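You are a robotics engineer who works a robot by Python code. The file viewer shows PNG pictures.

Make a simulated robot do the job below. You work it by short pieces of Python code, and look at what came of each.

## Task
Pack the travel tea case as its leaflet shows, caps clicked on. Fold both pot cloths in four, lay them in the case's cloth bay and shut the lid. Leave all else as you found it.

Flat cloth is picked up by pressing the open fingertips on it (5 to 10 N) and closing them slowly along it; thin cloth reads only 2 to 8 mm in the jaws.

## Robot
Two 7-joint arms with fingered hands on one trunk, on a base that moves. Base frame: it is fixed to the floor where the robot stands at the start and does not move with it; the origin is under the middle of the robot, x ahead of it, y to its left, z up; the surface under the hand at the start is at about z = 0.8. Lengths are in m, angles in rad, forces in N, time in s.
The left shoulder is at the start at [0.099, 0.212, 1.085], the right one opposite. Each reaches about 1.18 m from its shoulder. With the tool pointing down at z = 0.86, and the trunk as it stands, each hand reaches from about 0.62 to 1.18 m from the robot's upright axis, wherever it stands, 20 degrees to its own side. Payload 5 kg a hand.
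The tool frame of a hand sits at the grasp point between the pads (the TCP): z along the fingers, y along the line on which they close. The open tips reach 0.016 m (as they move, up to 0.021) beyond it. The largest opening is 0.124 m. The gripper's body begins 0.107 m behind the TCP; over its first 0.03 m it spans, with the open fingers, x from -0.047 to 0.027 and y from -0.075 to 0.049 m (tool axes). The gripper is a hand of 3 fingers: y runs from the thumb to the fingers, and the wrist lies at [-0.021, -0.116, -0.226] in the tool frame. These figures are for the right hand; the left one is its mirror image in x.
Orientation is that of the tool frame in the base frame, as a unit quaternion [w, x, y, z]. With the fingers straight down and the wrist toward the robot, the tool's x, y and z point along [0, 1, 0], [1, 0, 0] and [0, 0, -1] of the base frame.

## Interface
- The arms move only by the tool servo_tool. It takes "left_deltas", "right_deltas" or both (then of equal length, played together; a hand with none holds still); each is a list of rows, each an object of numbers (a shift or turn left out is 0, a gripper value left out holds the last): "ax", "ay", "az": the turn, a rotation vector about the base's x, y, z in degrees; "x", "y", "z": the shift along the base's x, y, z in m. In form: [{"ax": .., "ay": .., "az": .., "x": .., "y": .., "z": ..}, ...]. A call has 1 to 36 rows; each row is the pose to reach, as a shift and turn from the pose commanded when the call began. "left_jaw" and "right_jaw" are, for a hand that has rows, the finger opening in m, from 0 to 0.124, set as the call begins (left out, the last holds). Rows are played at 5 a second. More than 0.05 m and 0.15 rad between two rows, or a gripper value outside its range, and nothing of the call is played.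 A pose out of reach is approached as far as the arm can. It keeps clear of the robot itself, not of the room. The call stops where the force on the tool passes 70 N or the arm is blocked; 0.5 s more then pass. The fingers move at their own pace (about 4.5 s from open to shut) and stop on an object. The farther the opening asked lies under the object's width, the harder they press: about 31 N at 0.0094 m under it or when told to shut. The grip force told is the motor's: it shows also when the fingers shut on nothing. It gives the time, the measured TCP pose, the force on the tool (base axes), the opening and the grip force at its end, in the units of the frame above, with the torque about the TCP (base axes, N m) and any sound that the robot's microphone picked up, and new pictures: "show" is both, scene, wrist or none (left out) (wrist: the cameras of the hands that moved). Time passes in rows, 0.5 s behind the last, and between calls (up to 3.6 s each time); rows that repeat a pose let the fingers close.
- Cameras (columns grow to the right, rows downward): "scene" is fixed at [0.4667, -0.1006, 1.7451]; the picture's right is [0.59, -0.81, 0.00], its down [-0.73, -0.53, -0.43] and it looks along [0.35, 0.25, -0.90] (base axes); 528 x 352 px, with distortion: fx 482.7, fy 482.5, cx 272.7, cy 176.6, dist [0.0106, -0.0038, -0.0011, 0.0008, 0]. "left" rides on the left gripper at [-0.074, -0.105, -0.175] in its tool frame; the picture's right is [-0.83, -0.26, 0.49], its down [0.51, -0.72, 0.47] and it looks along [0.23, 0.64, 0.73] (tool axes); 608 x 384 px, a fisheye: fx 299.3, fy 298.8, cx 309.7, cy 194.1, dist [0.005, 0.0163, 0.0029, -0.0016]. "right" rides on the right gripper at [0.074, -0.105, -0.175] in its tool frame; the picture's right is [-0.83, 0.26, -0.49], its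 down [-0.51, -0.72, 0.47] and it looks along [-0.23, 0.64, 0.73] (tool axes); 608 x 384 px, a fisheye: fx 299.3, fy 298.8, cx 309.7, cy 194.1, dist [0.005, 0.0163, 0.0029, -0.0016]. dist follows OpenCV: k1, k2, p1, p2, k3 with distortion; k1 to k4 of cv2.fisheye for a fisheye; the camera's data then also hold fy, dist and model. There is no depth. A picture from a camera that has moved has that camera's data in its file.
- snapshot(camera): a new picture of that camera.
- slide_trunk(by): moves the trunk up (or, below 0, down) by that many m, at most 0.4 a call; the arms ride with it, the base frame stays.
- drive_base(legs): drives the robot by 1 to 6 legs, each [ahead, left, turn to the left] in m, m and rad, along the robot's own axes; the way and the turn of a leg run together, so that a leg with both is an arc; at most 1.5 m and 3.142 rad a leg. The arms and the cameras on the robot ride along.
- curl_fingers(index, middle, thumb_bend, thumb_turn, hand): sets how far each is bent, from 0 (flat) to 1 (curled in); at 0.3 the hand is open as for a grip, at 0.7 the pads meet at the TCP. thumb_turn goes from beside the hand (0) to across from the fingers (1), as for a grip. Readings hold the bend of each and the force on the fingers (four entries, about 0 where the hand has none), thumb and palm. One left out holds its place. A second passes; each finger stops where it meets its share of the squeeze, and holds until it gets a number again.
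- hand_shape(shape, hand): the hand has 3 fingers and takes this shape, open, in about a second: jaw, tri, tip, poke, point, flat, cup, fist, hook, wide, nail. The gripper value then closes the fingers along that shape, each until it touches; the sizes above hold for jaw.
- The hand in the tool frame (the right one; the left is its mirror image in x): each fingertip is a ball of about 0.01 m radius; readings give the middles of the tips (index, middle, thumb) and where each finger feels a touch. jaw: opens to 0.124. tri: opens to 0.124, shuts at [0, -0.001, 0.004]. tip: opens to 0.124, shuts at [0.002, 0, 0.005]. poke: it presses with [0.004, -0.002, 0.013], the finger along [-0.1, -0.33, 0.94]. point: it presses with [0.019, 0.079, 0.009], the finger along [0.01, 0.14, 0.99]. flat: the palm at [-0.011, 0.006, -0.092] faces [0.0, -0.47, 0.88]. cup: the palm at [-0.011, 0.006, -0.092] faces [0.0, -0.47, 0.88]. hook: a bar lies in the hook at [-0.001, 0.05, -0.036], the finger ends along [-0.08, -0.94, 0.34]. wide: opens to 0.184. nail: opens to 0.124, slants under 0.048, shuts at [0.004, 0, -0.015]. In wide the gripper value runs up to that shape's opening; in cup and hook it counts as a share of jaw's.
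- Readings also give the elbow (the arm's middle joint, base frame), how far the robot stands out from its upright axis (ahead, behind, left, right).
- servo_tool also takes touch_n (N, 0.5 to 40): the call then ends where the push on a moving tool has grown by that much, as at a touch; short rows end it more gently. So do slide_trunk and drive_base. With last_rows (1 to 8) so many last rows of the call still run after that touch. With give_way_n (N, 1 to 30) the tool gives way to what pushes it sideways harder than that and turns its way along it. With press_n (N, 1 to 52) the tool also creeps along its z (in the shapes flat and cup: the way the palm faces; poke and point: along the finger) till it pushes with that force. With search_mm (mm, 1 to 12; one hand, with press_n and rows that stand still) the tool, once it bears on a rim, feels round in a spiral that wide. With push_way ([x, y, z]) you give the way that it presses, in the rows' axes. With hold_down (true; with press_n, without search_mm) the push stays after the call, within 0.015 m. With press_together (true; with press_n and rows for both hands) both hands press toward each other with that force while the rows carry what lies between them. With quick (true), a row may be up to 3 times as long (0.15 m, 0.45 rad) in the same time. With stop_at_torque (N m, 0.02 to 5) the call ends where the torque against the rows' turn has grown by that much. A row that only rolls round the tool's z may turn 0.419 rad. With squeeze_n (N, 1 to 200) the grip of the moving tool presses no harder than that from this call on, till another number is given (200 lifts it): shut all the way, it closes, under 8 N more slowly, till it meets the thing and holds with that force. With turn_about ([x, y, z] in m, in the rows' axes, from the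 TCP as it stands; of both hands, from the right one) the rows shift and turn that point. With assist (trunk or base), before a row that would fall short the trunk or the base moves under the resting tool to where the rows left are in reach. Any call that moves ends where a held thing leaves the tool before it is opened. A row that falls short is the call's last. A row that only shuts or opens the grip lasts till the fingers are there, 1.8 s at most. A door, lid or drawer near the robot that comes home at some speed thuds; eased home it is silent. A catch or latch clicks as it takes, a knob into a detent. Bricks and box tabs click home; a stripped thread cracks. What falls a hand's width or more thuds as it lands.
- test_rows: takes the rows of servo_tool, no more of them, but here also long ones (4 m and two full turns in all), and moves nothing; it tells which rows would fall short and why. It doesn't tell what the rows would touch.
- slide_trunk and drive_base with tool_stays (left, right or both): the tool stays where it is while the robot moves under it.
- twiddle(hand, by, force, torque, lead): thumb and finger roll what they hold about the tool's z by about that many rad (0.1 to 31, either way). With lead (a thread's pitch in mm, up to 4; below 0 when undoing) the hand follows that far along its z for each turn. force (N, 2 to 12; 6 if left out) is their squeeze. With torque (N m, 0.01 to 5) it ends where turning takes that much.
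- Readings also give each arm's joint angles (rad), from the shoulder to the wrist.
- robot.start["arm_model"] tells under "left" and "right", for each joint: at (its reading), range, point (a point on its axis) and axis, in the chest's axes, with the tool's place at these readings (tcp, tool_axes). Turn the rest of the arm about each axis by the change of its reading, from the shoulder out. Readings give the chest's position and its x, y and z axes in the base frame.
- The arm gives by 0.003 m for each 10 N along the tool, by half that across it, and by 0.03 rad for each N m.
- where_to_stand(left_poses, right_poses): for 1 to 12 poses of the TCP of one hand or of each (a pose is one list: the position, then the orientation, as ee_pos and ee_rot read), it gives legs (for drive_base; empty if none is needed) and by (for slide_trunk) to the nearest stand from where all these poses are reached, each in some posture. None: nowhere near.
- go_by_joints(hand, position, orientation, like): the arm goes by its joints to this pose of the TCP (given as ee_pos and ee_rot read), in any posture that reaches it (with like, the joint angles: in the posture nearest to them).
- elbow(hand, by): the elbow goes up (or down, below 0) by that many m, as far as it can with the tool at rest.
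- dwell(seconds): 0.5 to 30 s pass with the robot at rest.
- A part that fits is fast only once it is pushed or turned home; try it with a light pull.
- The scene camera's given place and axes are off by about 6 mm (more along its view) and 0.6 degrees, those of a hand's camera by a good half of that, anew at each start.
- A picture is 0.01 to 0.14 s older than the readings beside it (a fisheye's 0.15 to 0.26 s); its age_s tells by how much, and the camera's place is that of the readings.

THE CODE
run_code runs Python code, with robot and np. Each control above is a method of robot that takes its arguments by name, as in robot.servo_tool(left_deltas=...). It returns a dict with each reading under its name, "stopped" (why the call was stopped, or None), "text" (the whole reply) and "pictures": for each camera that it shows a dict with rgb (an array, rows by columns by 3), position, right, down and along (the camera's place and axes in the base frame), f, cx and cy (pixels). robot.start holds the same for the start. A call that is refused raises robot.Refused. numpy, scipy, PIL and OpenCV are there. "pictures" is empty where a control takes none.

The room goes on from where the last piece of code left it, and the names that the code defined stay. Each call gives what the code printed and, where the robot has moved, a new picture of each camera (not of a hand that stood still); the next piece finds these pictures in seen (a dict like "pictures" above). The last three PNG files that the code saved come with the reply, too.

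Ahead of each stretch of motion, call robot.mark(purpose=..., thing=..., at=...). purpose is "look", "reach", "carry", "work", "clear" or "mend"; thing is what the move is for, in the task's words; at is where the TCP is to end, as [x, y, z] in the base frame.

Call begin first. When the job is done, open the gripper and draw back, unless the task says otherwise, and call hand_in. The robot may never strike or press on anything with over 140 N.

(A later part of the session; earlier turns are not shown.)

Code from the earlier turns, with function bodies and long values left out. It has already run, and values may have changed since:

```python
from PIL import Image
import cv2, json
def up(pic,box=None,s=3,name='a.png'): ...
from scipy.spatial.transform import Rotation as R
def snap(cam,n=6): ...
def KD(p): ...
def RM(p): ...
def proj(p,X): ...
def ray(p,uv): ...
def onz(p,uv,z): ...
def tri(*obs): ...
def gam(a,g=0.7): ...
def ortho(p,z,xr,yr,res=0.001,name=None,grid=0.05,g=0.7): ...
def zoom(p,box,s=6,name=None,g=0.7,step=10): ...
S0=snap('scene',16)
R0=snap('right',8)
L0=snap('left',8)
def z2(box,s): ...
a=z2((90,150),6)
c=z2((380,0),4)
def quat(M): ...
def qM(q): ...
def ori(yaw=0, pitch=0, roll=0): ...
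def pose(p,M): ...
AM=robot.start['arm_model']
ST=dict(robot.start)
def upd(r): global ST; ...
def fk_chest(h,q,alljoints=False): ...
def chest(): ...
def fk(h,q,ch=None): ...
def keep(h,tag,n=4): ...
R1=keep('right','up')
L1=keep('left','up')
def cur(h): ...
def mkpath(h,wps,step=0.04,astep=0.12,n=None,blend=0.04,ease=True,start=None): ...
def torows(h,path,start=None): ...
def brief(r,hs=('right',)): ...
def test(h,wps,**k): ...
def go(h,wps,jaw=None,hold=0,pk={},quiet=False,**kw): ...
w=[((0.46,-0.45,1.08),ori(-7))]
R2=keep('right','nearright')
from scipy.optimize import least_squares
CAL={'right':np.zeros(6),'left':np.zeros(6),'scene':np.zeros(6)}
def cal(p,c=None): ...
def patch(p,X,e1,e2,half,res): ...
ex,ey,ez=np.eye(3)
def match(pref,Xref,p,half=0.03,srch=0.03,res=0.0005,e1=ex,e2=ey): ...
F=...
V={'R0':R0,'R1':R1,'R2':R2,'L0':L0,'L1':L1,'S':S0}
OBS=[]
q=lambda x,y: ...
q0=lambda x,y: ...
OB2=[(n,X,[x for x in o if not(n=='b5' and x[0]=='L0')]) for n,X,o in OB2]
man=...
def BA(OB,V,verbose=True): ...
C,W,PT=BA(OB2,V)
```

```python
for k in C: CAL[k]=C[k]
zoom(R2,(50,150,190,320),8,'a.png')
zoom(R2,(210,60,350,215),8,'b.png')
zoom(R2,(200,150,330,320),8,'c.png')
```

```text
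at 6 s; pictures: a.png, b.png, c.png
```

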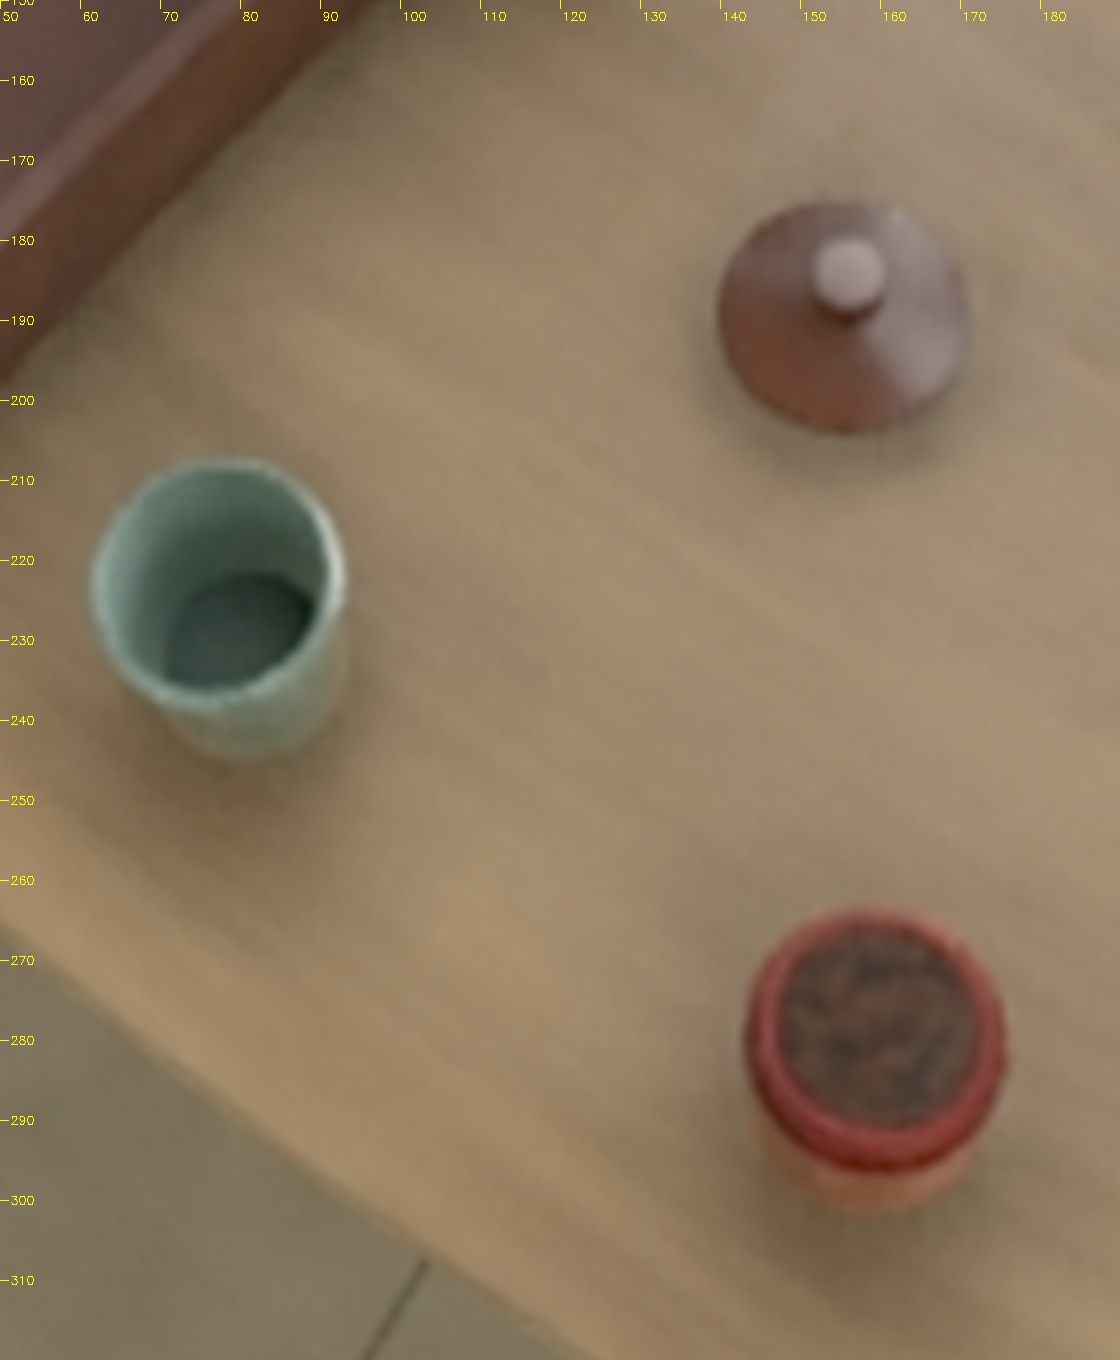

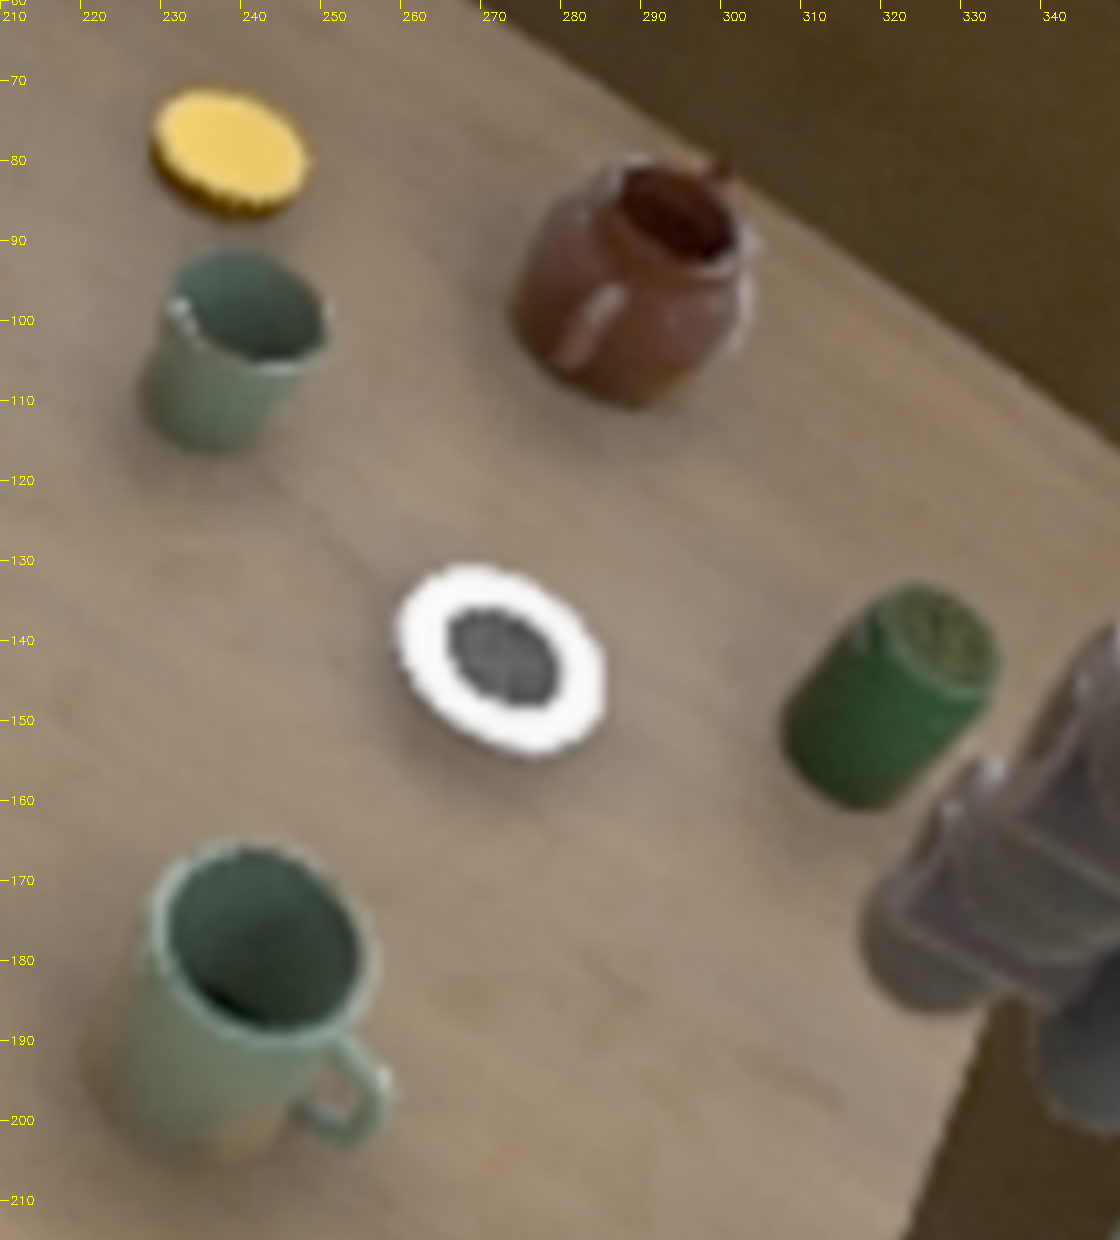

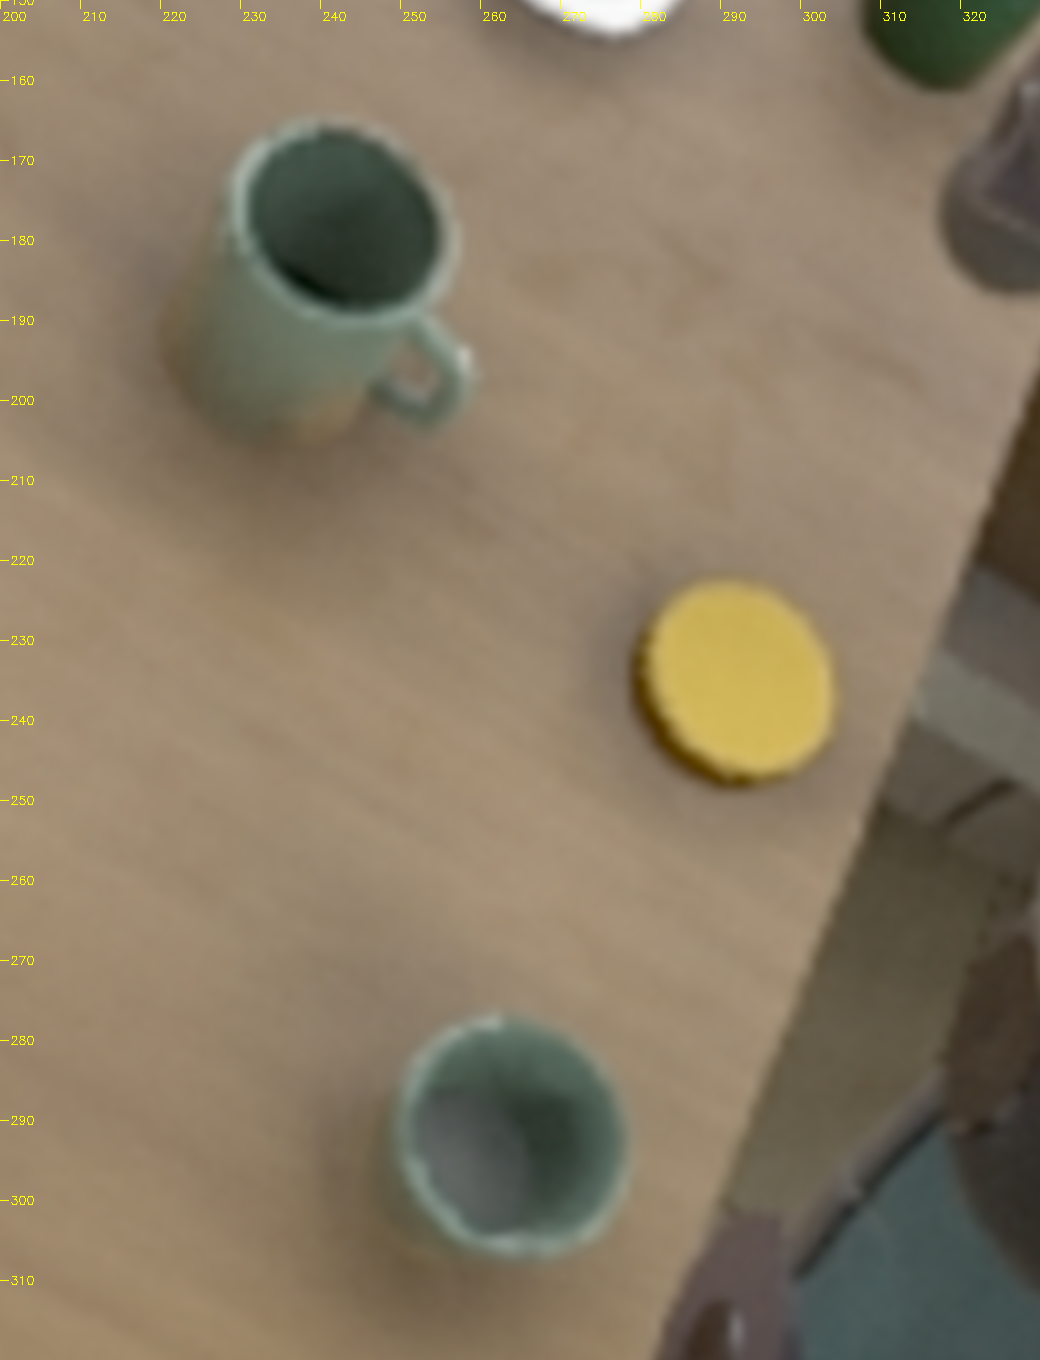

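```python
def circ(c,r,n=90):
    t=np.linspace(0,2*np.pi,n);return np.array(c)+r*np.c_[np.cos(t),np.sin(t),0*t]
def fitc(p,uvs,z,r=None):
    X=onz(p,uvs,z)[:,:2]
    f=lambda x:np.linalg.norm(X-x[:2],axis=1)-(x[2] if r is None else r)
    s=least_squares(f,np.r_[X.mean(0),.02]);return np.r_[s.x[:2],z].round(4),round(s.x[2] if r is None else r,4),round(np.abs(s.fun).max()*1000,1)
def overlay(p,box,s,curves,name,g=.7):
    im=zoom(p,box,s,None,g)
    for X in curves:
        uv=(proj(p,X)-np.array(box[:2]))*s
        if len(uv)==1: cv2.drawMarker(im,tuple(uv[0].round().astype(int)),(255,0,0),0,10)
        else:
            for u in uv[::2]: cv2.circle(im,tuple(np.round(u).astype(int).tolist()),1,(255,0,0),-1)
    if name:Image.fromarray(im).save(name)
    return im
P2=W['R2'];A_=z2((50,150),8);B_=z2((210,60),8);C_=z2((200,150),8)
m=lambda f,l:[f(*x) for x in l]
ZT=0.792
cupA=m(A_,[(90,585),(140,485),(235,456),(315,495),(347,580),(300,668),(205,712),(125,675)])
for z in(.83,.835,.84):print('cupA',fitc(P2,cupA,z))
print('cupA base',fitc(P2,m(A_,[(175,725),(240,760),(310,735),(345,680)]),ZT))
red=m(A_,[(755,1020),(790,938),(870,906),(960,940),(1005,1035),(975,1115),(885,1158),(795,1115)])
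for z in(.84,.85,.86):print('red top',fitc(P2,red,z))
print('red base',fitc(P2,m(A_,[(752,1120),(795,1185),(865,1213),(940,1195),(985,1140)]),ZT))
gr=m(B_,[(880,620),(915,583),(970,598),(1000,650),(975,695),(915,680)])
for z in(.84,.845,.85,.86):print('green top',fitc(P2,gr,z))
print('green base',fitc(P2,m(B_,[(783,720),(790,765),(825,798),(865,811),(900,798)]),ZT,.022))
pi=m(B_,[(152,910),(185,858),(250,840),(335,875),(378,960),(345,1025),(275,1045),(190,1000)])
for z in(.84,.85,.86):print('pitch top',fitc(P2,pi,z))
print('pitch base',fitc(P2,m(B_,[(82,1040),(95,1100),(145,1150),(215,1168),(270,1145)]),ZT))
st=m(B_,[(396,630),(420,582),(475,564),(555,595),(606,675),(590,735),(535,757),(445,720)])
for z in(.80,.81):print('strainer',fitc(P2,st,z),fitc(P2,m(B_,[(447,635),(480,607),(540,628),(562,680),(525,708),(468,682)]),z))
print('potlid',fitc(P2,m(A_,[(717,315),(750,238),(835,201),(930,228),(972,320),(935,402),(850,436),(755,398)]),.805),fitc(P2,m(A_,[(814,272),(848,238),(885,272),(850,309)]),.825))
print('cap2',fitc(P2,m(C_,[(645,670),(668,605),(725,581),(800,612),(836,695),(810,758),(755,777),(680,742)]),.803))
print('cap1',fitc(P2,m(B_,[(153,130),(185,94),(245,95),(305,150),(285,198),(240,203),(180,180)]),.803))
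print('cupB',fitc(P2,m(C_,[(396,1120),(425,1047),(500,1014),(590,1050),(630,1145),(600,1225),(520,1256),(430,1210)]),.835))
print('cupC',fitc(P2,m(B_,[(170,295),(195,258),(245,250),(310,280),(331,325),(310,365),(260,372),(195,345)]),.835))
print('pot rim',[fitc(P2,m(B_,[(607,185),(640,158),(700,172),(745,225),(722,272),(660,255)]),z) for z in(.84,.85,.86)])
print('pot base',fitc(P2,m(B_,[(515,325),(550,370),(590,397),(635,408),(670,395)]),ZT,0.03))
print('pot rim tri',tri((P2,B_(677,215)),(W['R1'],q(828,577))))
print('str tri',tri((P2,B_(503,659)),(W['R1'],q(772,719))))
print('pit tri',tri((P2,B_(264,940)),(W['R0'],q0(885,868))))
print('knob tri',tri((P2,A_(849,273)),(W['R0'],q0(648,885)),(W['R1'],q(545,858))))
zoom(R1,(260,200,360,310),10,'a.png')
zoom(R0,(215,290,395,384),7,'b.png')
```

```text
cupA (array([ 0.4769, -0.2005,  0.83  ]), np.float64(0.0242), np.float64(0.8))
cupA (array([ 0.4755, -0.2024,  0.835 ]), np.float64(0.0239), np.float64(0.8))
cupA (array([ 0.4741, -0.2042,  0.84  ]), np.float64(0.0236), np.float64(0.8))
cupA base (array([ 0.4764, -0.2008,  0.792 ]), np.float64(0.0197), np.float64(0.2))
red top (array([ 0.4546, -0.345 ,  0.84  ]), np.float64(0.0216), np.float64(0.4))
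red top (array([ 0.4523, -0.3454,  0.85  ]), np.float64(0.0211), np.float64(0.4))
red top (array([ 0.45  , -0.3457,  0.86  ]), np.float64(0.0206), np.float64(0.4))
red base (array([ 0.4541, -0.3457,  0.792 ]), np.float64(0.0236), np.float64(0.1))
green top (array([ 0.8685, -0.5462,  0.84  ]), np.float64(0.0212), np.float64(2.2))
green top (array([ 0.8623, -0.5439,  0.845 ]), np.float64(0.0209), np.float64(2.2))
green top (array([ 0.8562, -0.5417,  0.85  ]), np.float64(0.0206), np.float64(2.1))
green top (array([ 0.8438, -0.5372,  0.86  ]), np.float64(0.0201), np.float64(2.1))
green base (array([ 0.8597, -0.5439,  0.792 ]), 0.022, np.float64(1.1))
pitch top (array([ 0.6694, -0.4039,  0.84  ]), np.float64(0.0256), np.float64(0.4))
pitch top (array([ 0.6618, -0.4028,  0.85  ]), np.float64(0.025), np.float64(0.4))
pitch top (array([ 0.6543, -0.4018,  0.86  ]), np.float64(0.0244), np.float64(0.4))
pitch base (array([ 0.6635, -0.4035,  0.792 ]), np.float64(0.0262), np.float64(0.2))
strainer (array([ 0.8196, -0.4383,  0.8   ]), np.float64(0.0319), np.float64(0.8)) (array([ 0.8204, -0.4385,  0.8   ]), np.float64(0.0171), np.float64(0.3))
strainer (array([ 0.8094, -0.4365,  0.81  ]), np.float64(0.0311), np.float64(0.8)) (array([ 0.8102, -0.4368,  0.81  ]), np.float64(0.0167), np.float64(0.3))
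potlid (array([ 0.5948, -0.2773,  0.805 ]), np.float64(0.0273), np.float64(0.8)) (array([ 0.5929, -0.2774,  0.825 ]), np.float64(0.0077), np.float64(0.4))
cap2 (array([ 0.6275, -0.5306,  0.803 ]), np.float64(0.0244), np.float64(0.6))
cap1 (array([ 0.9615, -0.2999,  0.803 ]), np.float64(0.0262), np.float64(1.7))
cupB (array([ 0.4955, -0.4945,  0.835 ]), np.float64(0.0237), np.float64(0.1))
cupC (array([ 0.8581, -0.334 ,  0.835 ]), np.float64(0.0234), np.float64(1.2))
pot rim [(array([ 0.9907, -0.4318,  0.84  ]), np.float64(0.0255), np.float64(1.5)), (array([ 0.9755, -0.43  ,  0.85  ]), np.float64(0.0249), np.float64(1.4)), (array([ 0.9602, -0.4283,  0.86  ]), np.float64(0.0242), np.float64(1.4))]
pot base (array([ 0.9778, -0.4307,  0.792 ]), 0.03, np.float64(0.7))
pot rim tri (array([ 0.9764, -0.4302,  0.8488]), [[0.3, -0.1], [-0.3, 0.0]])
str tri (array([ 0.8208, -0.4383,  0.7981]), [[-0.1, 0.0], [0.0, -0.0]])
pit tri (array([ 0.6548, -0.4008,  0.8566]), [[-0.8, 0.5], [0.8, -0.5]])
knob tri (array([ 0.5987, -0.2747,  0.8139]), [[-0.3, 0.0], [-0.5, -0.5], [0.6, 0.4]])
at 6 s; pictures: a.png, b.png
```

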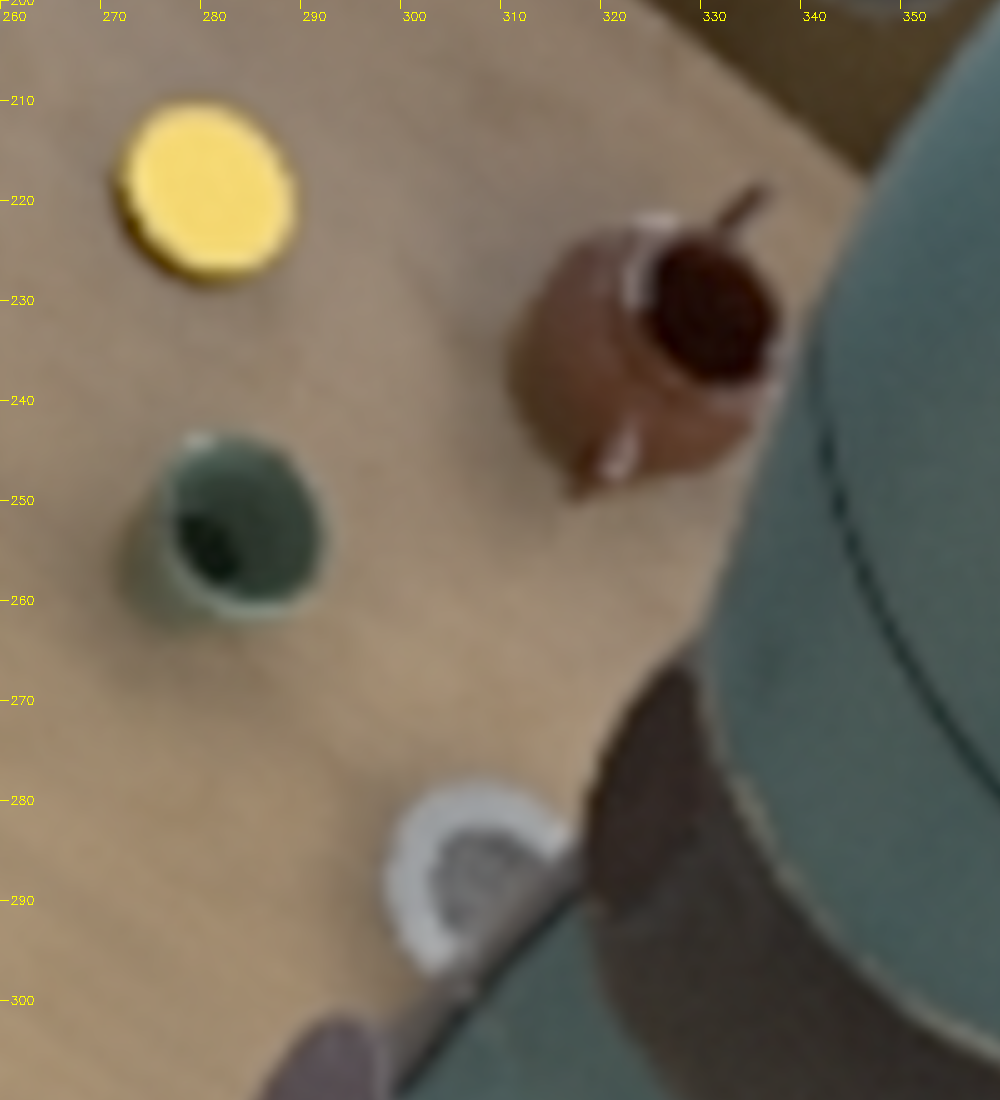

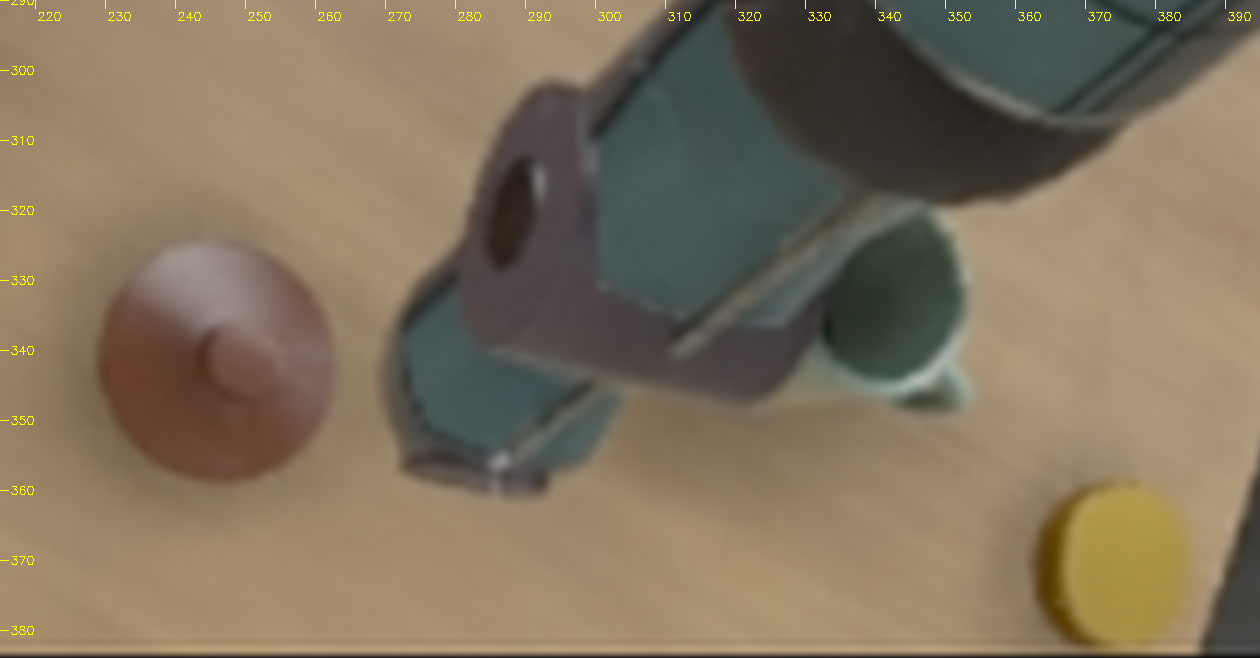

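```python
def edgefit(p,c,r0,z,dr=0.005,sign=0,n=48,chan=None,ang=None,rfix=None,it=2):
    """fit a horizontal circle to the strongest radial edge"""
    c=np.array(c[:2],float);src=p['rgbf'].astype(np.float32)
    for _ in range(it):
        t=np.linspace(0,2*np.pi,n,endpoint=False) if ang is None else np.radians(np.linspace(ang[0],ang[1],n))
        rs=np.arange(r0-dr,r0+dr,0.0001)
        X=np.stack([c[0]+np.outer(np.cos(t),rs),c[1]+np.outer(np.sin(t),rs),np.full((n,len(rs)),z)],-1)
        uv=proj(p,X.reshape(-1,3)).reshape(n,-1,2).astype(np.float32)
        I=cv2.remap(src,uv[...,0],uv[...,1],cv2.INTER_CUBIC)
        from scipy.ndimage import gaussian_filter1d
        G=gaussian_filter1d(I,4,axis=1,order=1,mode='nearest')
        g=np.linalg.norm(G,axis=2) if chan is None else G@np.array(chan,float)
        if sign and chan is None: g=sign*G.sum(2)
        k=g.argmax(1);pts=X[np.arange(n),k,:2]
        f=lambda x:np.linalg.norm(pts-x[:2],axis=1)-(x[2] if rfix is None else rfix)
        s=least_squares(f,np.r_[c,r0],loss='cauchy',f_scale=0.0004);c=s.x[:2];r0=s.x[2] if rfix is None else rfix;dr=max(dr*.6,.002)
    return np.r_[c,z].round(4),round(float(r0),4),round(float(np.median(np.abs(s.fun))*1000),2)
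for nm,r0 in(('green',.024),('red',.024),('pitch',.026),('pot',.033),('c1',.021),('c2',.021),('c3',.021),('c4',.021)):
    print(nm,[(k,edgefit(W[k],PT[nm],r0,.815,.003)) for k in('S','R1','L1') if 10<proj(W[k],PT[nm])[0,0]<595])
def ik(h,P,M,q0,ch=None,iters=150,centre=0.3):
    c,Cm=ch or chest();Pc=Cm.T@(np.array(P)-c);Mc=Cm.T@M
    rg=np.array(AM[h]['range']);q=np.array(q0,float)
    for i in range(iters):
        p,m,pts,axs=fk_chest(h,q,True)
        e=np.r_[Pc-p,R.from_matrix(Mc@m.T).as_rotvec()*.3]
        J=np.vstack([np.cross(axs,p-pts).T,axs.T*.3])
        Ji=J.T@np.linalg.inv(J@J.T+1e-4*np.eye(6))
        lo=np.maximum(0,.5-(q-rg[:,0]));hi=np.maximum(0,.5-(rg[:,1]-q));g=(lo**2-hi**2)
        dq=Ji@e+(np.eye(7)-Ji@J)@g*centre
        s=np.abs(dq).max()
        if s>.25:dq*=.25/s
        q=np.clip(q+dq,rg[:,0],rg[:,1])
        if s<1e-3:break
    return q,np.linalg.norm(e),np.minimum(q-rg[:,0],rg[:,1]-q)
def chest_at(bx=0,by=0,yaw=0,s=0.2):
    f=s/0.2;c=np.array([.0834+(.0433-.0834)*f,0,1.0966+(1.2895-1.0966)*f]);a=36.24+(23.28-36.24)*f
    Z=R.from_euler('z',yaw,degrees=True).as_matrix()
    return Z@c+[bx,by,0],Z@R.from_euler('y',a,degrees=True).as_matrix()
qr=np.array(robot.start['right_joint angles']);ql=np.array(robot.start['left_joint angles'])
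def table(h,items,yaws,ch,q0):
    print('%-8s'%'',' '.join('%6d'%y for y in yaws))
    for nm,P in items:
        s=''
        for y in yaws:
            qq,e,mg=ik(h,P,ori(y),q0,ch,60)
            s+=' %6s'%('--' if e>.004 else '%.2f/%d'%(mg.min(),mg.argmin()+1))
        print('%-8s'%nm+s)
items=[('red',(.454,-.345,.835)),('red up',(.454,-.345,.95)),('cupA',(.476,-.2,.825)),('cupA up',(.476,-.2,.92)),('cupB',(.495,-.495,.825)),('green',(.86,-.543,.835)),('pot',(.976,-.43,.825)),('cap1',(.96,-.3,.81)),('hred',(.562,.086,.845)),('hred up',(.562,.086,.94)),('hpot',(.665,.265,.84)),('hc1',(.578,.315,.84)),('hc4',(.55,.145,.9))]
yaws=[-110,-90,-70,-50,-30,-10,10,30,50,70]
for bx,s in((0,.2),(-.1,.1),(-.1,.2)):
    print(bx,s);table('right',items,yaws,chest_at(bx,0,0,s),qr)
```

```text
green [('S', (array([0.651 , 0.0759, 0.815 ]), 0.0239, 0.19)), ('R1', (array([0.6509, 0.0756, 0.815 ]), 0.023, 0.45))]
red [('S', (array([0.5615, 0.0865, 0.815 ]), 0.0237, 0.16)), ('R1', (array([0.5622, 0.0869, 0.815 ]), 0.0237, 0.22))]
pitch [('S', (array([0.6547, 0.1653, 0.815 ]), 0.0264, 0.24)), ('R1', (array([0.6553, 0.1652, 0.815 ]), 0.0262, 0.25)), ('L1', (array([0.6546, 0.1645, 0.815 ]), 0.0263, 0.25))]
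pot [('S', (array([0.6656, 0.266 , 0.815 ]), 0.0345, 0.23)), ('R1', (array([0.6665, 0.2654, 0.815 ]), 0.0343, 0.28)), ('L1', (array([0.6652, 0.2654, 0.815 ]), 0.034, 0.29))]
c1 [('S', (array([0.5778, 0.3155, 0.815 ]), 0.0214, 0.24)), ('L1', (array([0.5776, 0.3148, 0.815 ]), 0.021, 0.22))]
c2 [('S', (array([0.568 , 0.2587, 0.815 ]), 0.0213, 0.17)), ('L1', (array([0.5678, 0.2576, 0.815 ]), 0.0213, 0.2))]
c3 [('S', (array([0.5585, 0.2019, 0.815 ]), 0.0213, 0.15)), ('R1', (array([0.5593, 0.2018, 0.815 ]), 0.0212, 0.28)), ('L1', (array([0.5583, 0.2009, 0.815 ]), 0.0213, 0.17))]
c4 [('S', (array([0.549 , 0.1452, 0.815 ]), 0.0213, 0.18)), ('R1', (array([0.5497, 0.1453, 0.815 ]), 0.0213, 0.21))]
0 0.2
           -110    -90    -70    -50    -30    -10     10     30     50     70
red      0.24/6 0.19/4 0.11/4 0.06/4 0.04/4 0.00/5 0.11/4 0.18/4     --     --
red up   0.17/4 0.08/4     --     --     --     --     -- 0.07/4     --     --
cupA     0.32/6 0.29/4 0.20/4 0.13/4 0.07/4 0.01/5 0.03/5 0.12/4 0.19/4     --
cupA up  0.29/4 0.19/4 0.10/4 0.02/4     --     --     -- 0.01/4 0.09/4     --
cupB     0.23/6 0.30/6 0.30/4 0.20/5 0.14/5 0.21/5 0.39/4     --     --     --
green    0.35/6 0.47/6 0.52/5 0.51/5 0.59/5 0.48/7     --     --     --     --
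pot          --     -- 0.51/5 0.52/5 0.60/5 0.45/7     --     --     --     --
cap1         -- 0.44/4 0.48/5 0.46/5 0.48/5 0.62/5 0.24/7     --     --     --
hred     0.33/6 0.34/6 0.34/6 0.34/6 0.32/6 0.37/5 0.27/5 0.26/5 0.43/5 0.32/7
hred up  0.33/6 0.34/6 0.36/6 0.36/6 0.34/6 0.35/6 0.31/4 0.31/4 0.35/4 0.25/7
hpot         -- 0.03/2 0.10/2 0.19/2 0.29/2 0.39/2 0.37/5 0.40/5 0.58/5 0.20/7
hc1          --     -- 0.01/2 0.08/2 0.17/2 0.28/2 0.36/5 0.35/5 0.46/5 0.38/7
hc4      0.30/2 0.29/2 0.31/2 0.34/6 0.34/6 0.35/6 0.35/5 0.35/5 0.42/4 0.35/7
-0.1 0.1
           -110    -90    -70    -50    -30    -10     10     30     50     70
red      0.23/6 0.21/6 0.18/6 0.12/4 0.09/4 0.11/4 0.16/4 0.20/7     --     --
red up   0.16/6 0.17/6 0.15/4 0.08/4 0.05/4 0.06/4 0.12/4 0.12/7     --     --
cupA     0.31/6 0.30/6 0.28/4 0.19/4 0.13/4 0.11/4 0.13/4 0.19/4 0.09/7     --
cupA up  0.29/6 0.29/6 0.24/4 0.15/4 0.08/4 0.06/4 0.08/4 0.14/4 0.04/7     --
cupB     0.15/6 0.20/6 0.35/6 0.33/4 0.33/4 0.37/4 0.31/7     --     --     --
green        -- 0.46/6 0.52/5 0.56/5 0.68/5 0.26/7     --     --     --     --
pot          --     --     -- 0.10/4 0.43/4 0.07/7     --     --     --     --
cap1         --     --     -- 0.51/5 0.58/5 0.48/7     --     --     --     --
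hred     0.30/6 0.32/6 0.34/6 0.33/6 0.33/6 0.38/6 0.43/5 0.49/4 0.47/7 0.04/7
hred up  0.28/6 0.32/6 0.34/6 0.35/6 0.34/6 0.37/6 0.45/4 0.46/4 0.46/7 0.00/7
hpot         --     -- 0.07/2 0.18/2 0.28/2 0.38/2 0.46/2 0.53/2 0.38/7     --
hc1          --     -- 0.00/2 0.09/2 0.19/2 0.30/2 0.38/2 0.46/2 0.50/2 0.17/7
hc4      0.26/6 0.28/2 0.32/6 0.34/6 0.34/6 0.37/6 0.48/6 0.51/4 0.55/7 0.12/7
-0.1 0.2
           -110    -90    -70    -50    -30    -10     10     30     50     70
red      0.25/6 0.23/6 0.26/6 0.26/4 0.18/5 0.17/5 0.29/4 0.30/7     --     --
red up   0.23/6 0.22/6 0.20/6 0.16/4 0.13/4 0.14/4 0.19/4 0.17/7     --     --
cupA     0.31/6 0.30/6 0.27/6 0.29/6 0.24/5 0.15/5 0.19/5 0.33/4 0.21/7     --
cupA up  0.31/6 0.30/6 0.29/6 0.24/4 0.18/4 0.16/4 0.18/4 0.23/4 0.08/7     --
cupB     0.25/6 0.32/6 0.42/5 0.31/5 0.27/5 0.36/5 0.44/7     --     --     --
green        --     -- 0.55/5 0.58/5 0.72/5 0.17/7     --     --     --     --
pot          --     --     --     --     --     --     --     --     --     --
cap1         --     --     --     -- 0.20/4 0.25/7     --     --     --     --
hred     0.29/6 0.31/6 0.32/6 0.31/6 0.34/6 0.37/5 0.32/5 0.38/5 0.48/7 0.09/7
hred up  0.29/6 0.32/6 0.33/6 0.33/6 0.34/6 0.39/6 0.45/5 0.53/5 0.45/7     --
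hpot         --     -- 0.01/2 0.14/2 0.25/2 0.35/2 0.42/5 0.49/2 0.37/7     --
hc1          --     --     -- 0.08/2 0.19/2 0.28/2 0.36/2 0.43/5 0.47/2 0.12/7
hc4      0.26/6 0.28/2 0.31/6 0.33/6 0.34/6 0.39/6 0.39/5 0.45/5 0.56/7 0.14/7
at 6 s; pictures: none, as the robot has not moved
```

```python
HOLE={'green':(.6509,.0757),'red':(.5618,.0867),'pitch':(.6548,.1651),'pot':(.6657,.2656),'c1':(.5777,.3152),'c2':(.568,.2583),'c3':(.5587,.2016),'c4':(.5493,.1452)}
def tcp_for(c,z,M,off=(-0.003,0,0)):
    p=np.array([c[0],c[1],z])-M@np.array(off);return p
Mr=ori(-70)
pr=tcp_for((.4535,-.3455),.89,Mr)
w=[((0.46,-0.385,0.99),ori(-50)),(pr,Mr)]
test('right',w+[(pr-[0,0,.058],Mr),(pr+[0,0,.04],Mr),((.53,-.15,.94),ori(-50)),((.562,.087,.93),ori(-20)),((.562,.087,.84),ori(-20))])
```

```text
29 right hand would fall short: row 2, 3, 4, 5, 6, 7, 8, 9, 10, 11, 12, 13, 14, 15, 16, 17, 18, 19, 20, 21, 22, 23, 24 (row 2: joint 4 at its end (1 is at the shoulder); short by 0.004 m and 0.017 rad; another posture of the arm reaches the last pose; with assist the robot looks for a place from which the rows are in reach)
right fingertips at the last pose, as now bent (base frame): [[0.632, 0.071, 0.836], [0.624, 0.047, 0.835], [0.495, 0.112, 0.838]]
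at 6 s; pictures: scene
```

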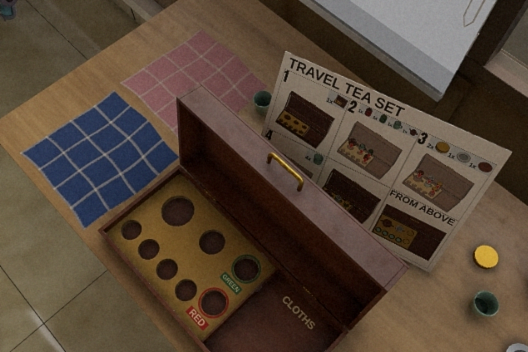

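```python
Mr=ori(-80)
pr=tcp_for((.4535,-.3455),.885,Mr)
w=[((0.485,-0.42,0.99),ori(-40)),((.465,-.36,.92),ori(-75)),(pr,Mr)]
test('right',w)
test('right',w+[(pr-[0,0,.053],Mr),(pr+[0.01,0,.02],Mr),((.56,-.17,.92),ori(-65)),((.562,.087,.91),ori(-25)),((.562,.087,.84),ori(-25))])
```

```text
13 every row is in reach
right fingertips at the last pose, as now bent (base frame): [[0.478, -0.414, 0.881], [0.453, -0.419, 0.88], [0.445, -0.274, 0.883]]
30 every row is in reach
right fingertips at the last pose, as now bent (base frame): [[0.63, 0.065, 0.836], [0.621, 0.042, 0.835], [0.497, 0.118, 0.838]]
at 6 s; pictures: scene
```

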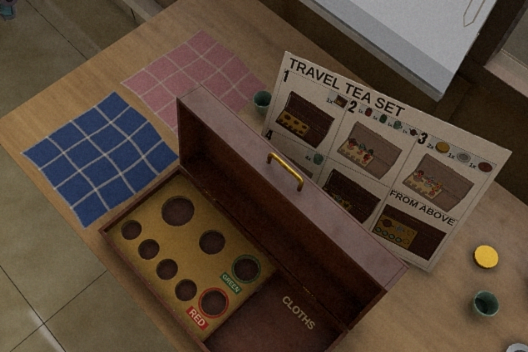

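```python
robot.mark(purpose='reach',thing='red tea caddy',at=[0.456,-0.345,0.832])
r=go('right',w,jaw=0.075)
R3=keep('right','red above');P3=cal(R3)
print(r['right_fingertips'])
def tips(h='right',st=None):
    st=st or ST
    p=np.array(st[h+'_ee_pos']);M=qM(st[h+'_ee_rot']);return p+np.array(st[h+'_fingertips'])@M.T
overlay(P3,(0,0,608,384),2.5,[circ((.4535,-.3455,.847),.021),circ((.4535,-.3455,.792),.023)]+[t[None] for t in tips()],'a.png');
```

```text
t 8.7 stopped: None
  right pos [0.457, -0.3456, 0.8854] rot [0.001, 0.996, 0.086, 0.001] F [0.3, -0.4, 0.2] T [0.07, 0.04, -0.01] w 0.0749 grip 0.1 ff [0.0, 0.0, 0.0, 0.1, 0.1, 0.0] q [1.494, 1.18, -1.534, 2.419, -2.318, 2.012, -0.531]
  > right joints allow a turn about the tool's z of: [4.014, -0.524]
[[0.0081, 0.0469, 0.0045], [-0.0152, 0.0461, 0.0047], [0.0001, -0.0473, 0.0048]]
at 9 s; pictures: scene, right, a.png
```

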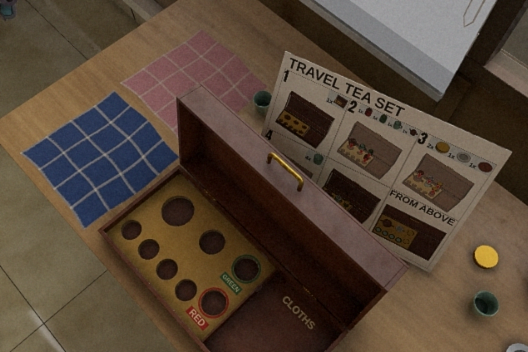

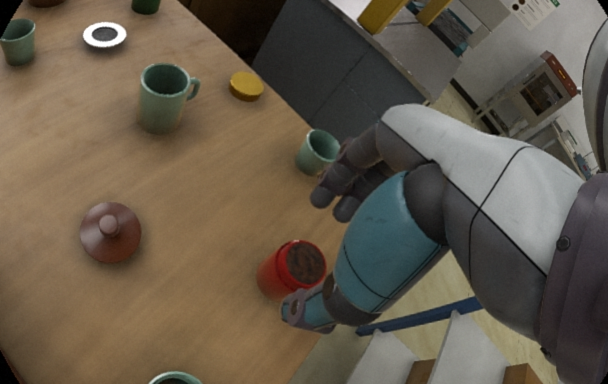

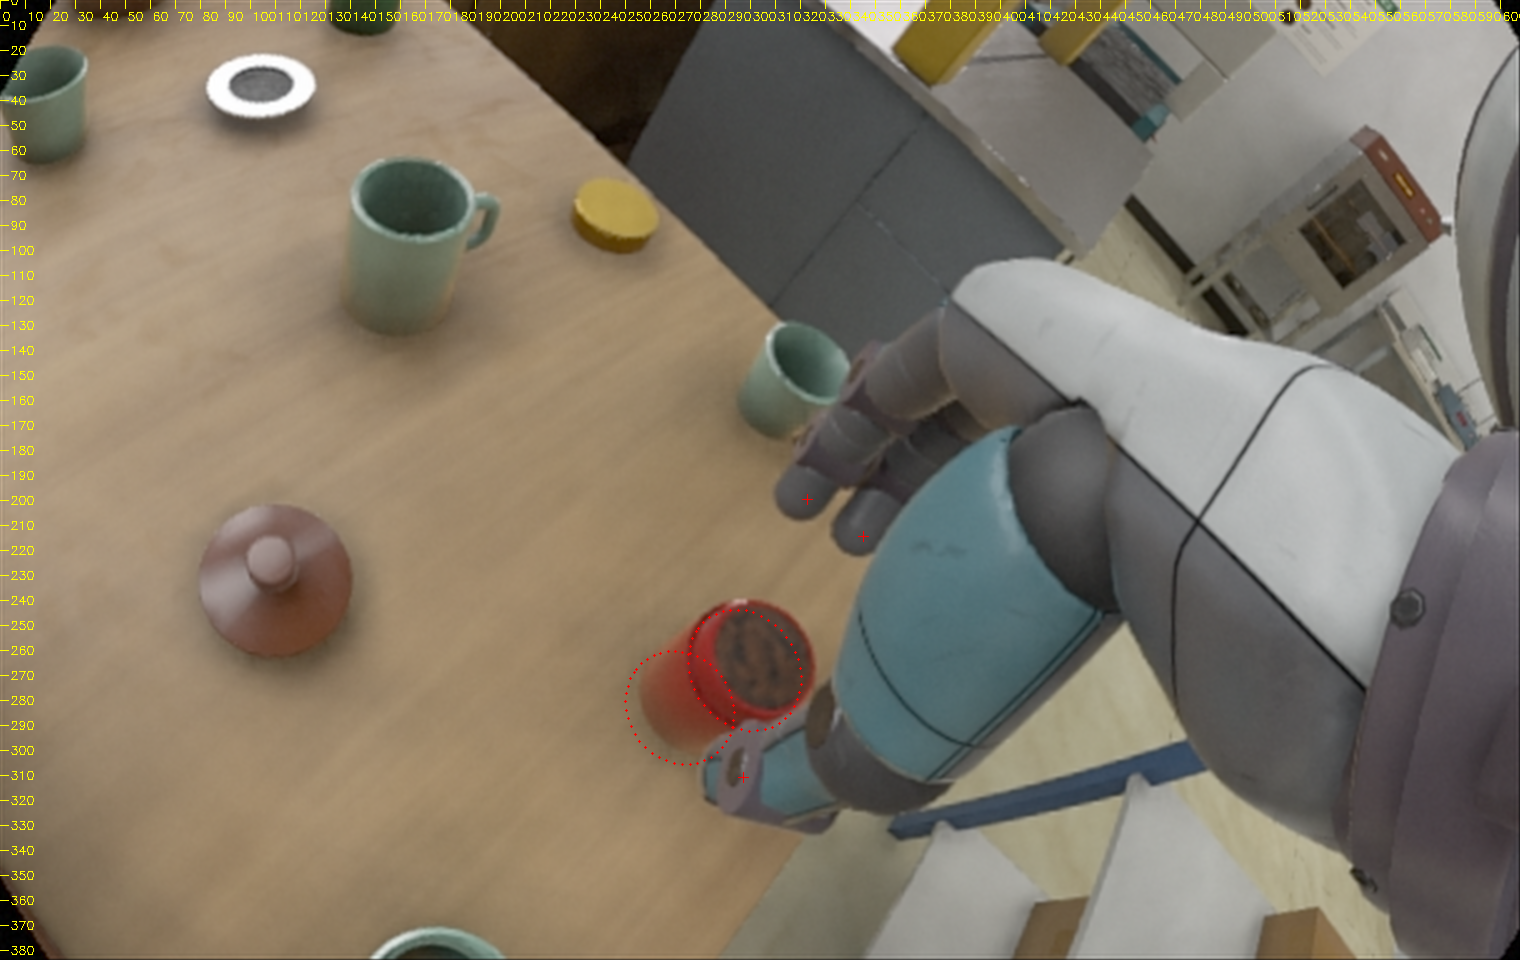

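```python
def ball(p,c,r=.01):
    d=c-p['position'];d/=np.linalg.norm(d);a=np.cross(d,[0.3,.5,.8]);a/=np.linalg.norm(a);b=np.cross(d,a);t=np.linspace(0,2*np.pi,90)
    return c+r*(np.outer(np.cos(t),a)+np.outer(np.sin(t),b))
overlay(P3,(240,110,380,340),6,[ball(P3,t) for t in tips()],'a.png');
zoom(R3,(60,10,280,145),7,'b.png');zoom(R3,(70,190,150,275),10,'c.png');
```

```text
at 9 s; pictures: a.png, b.png, c.png
```

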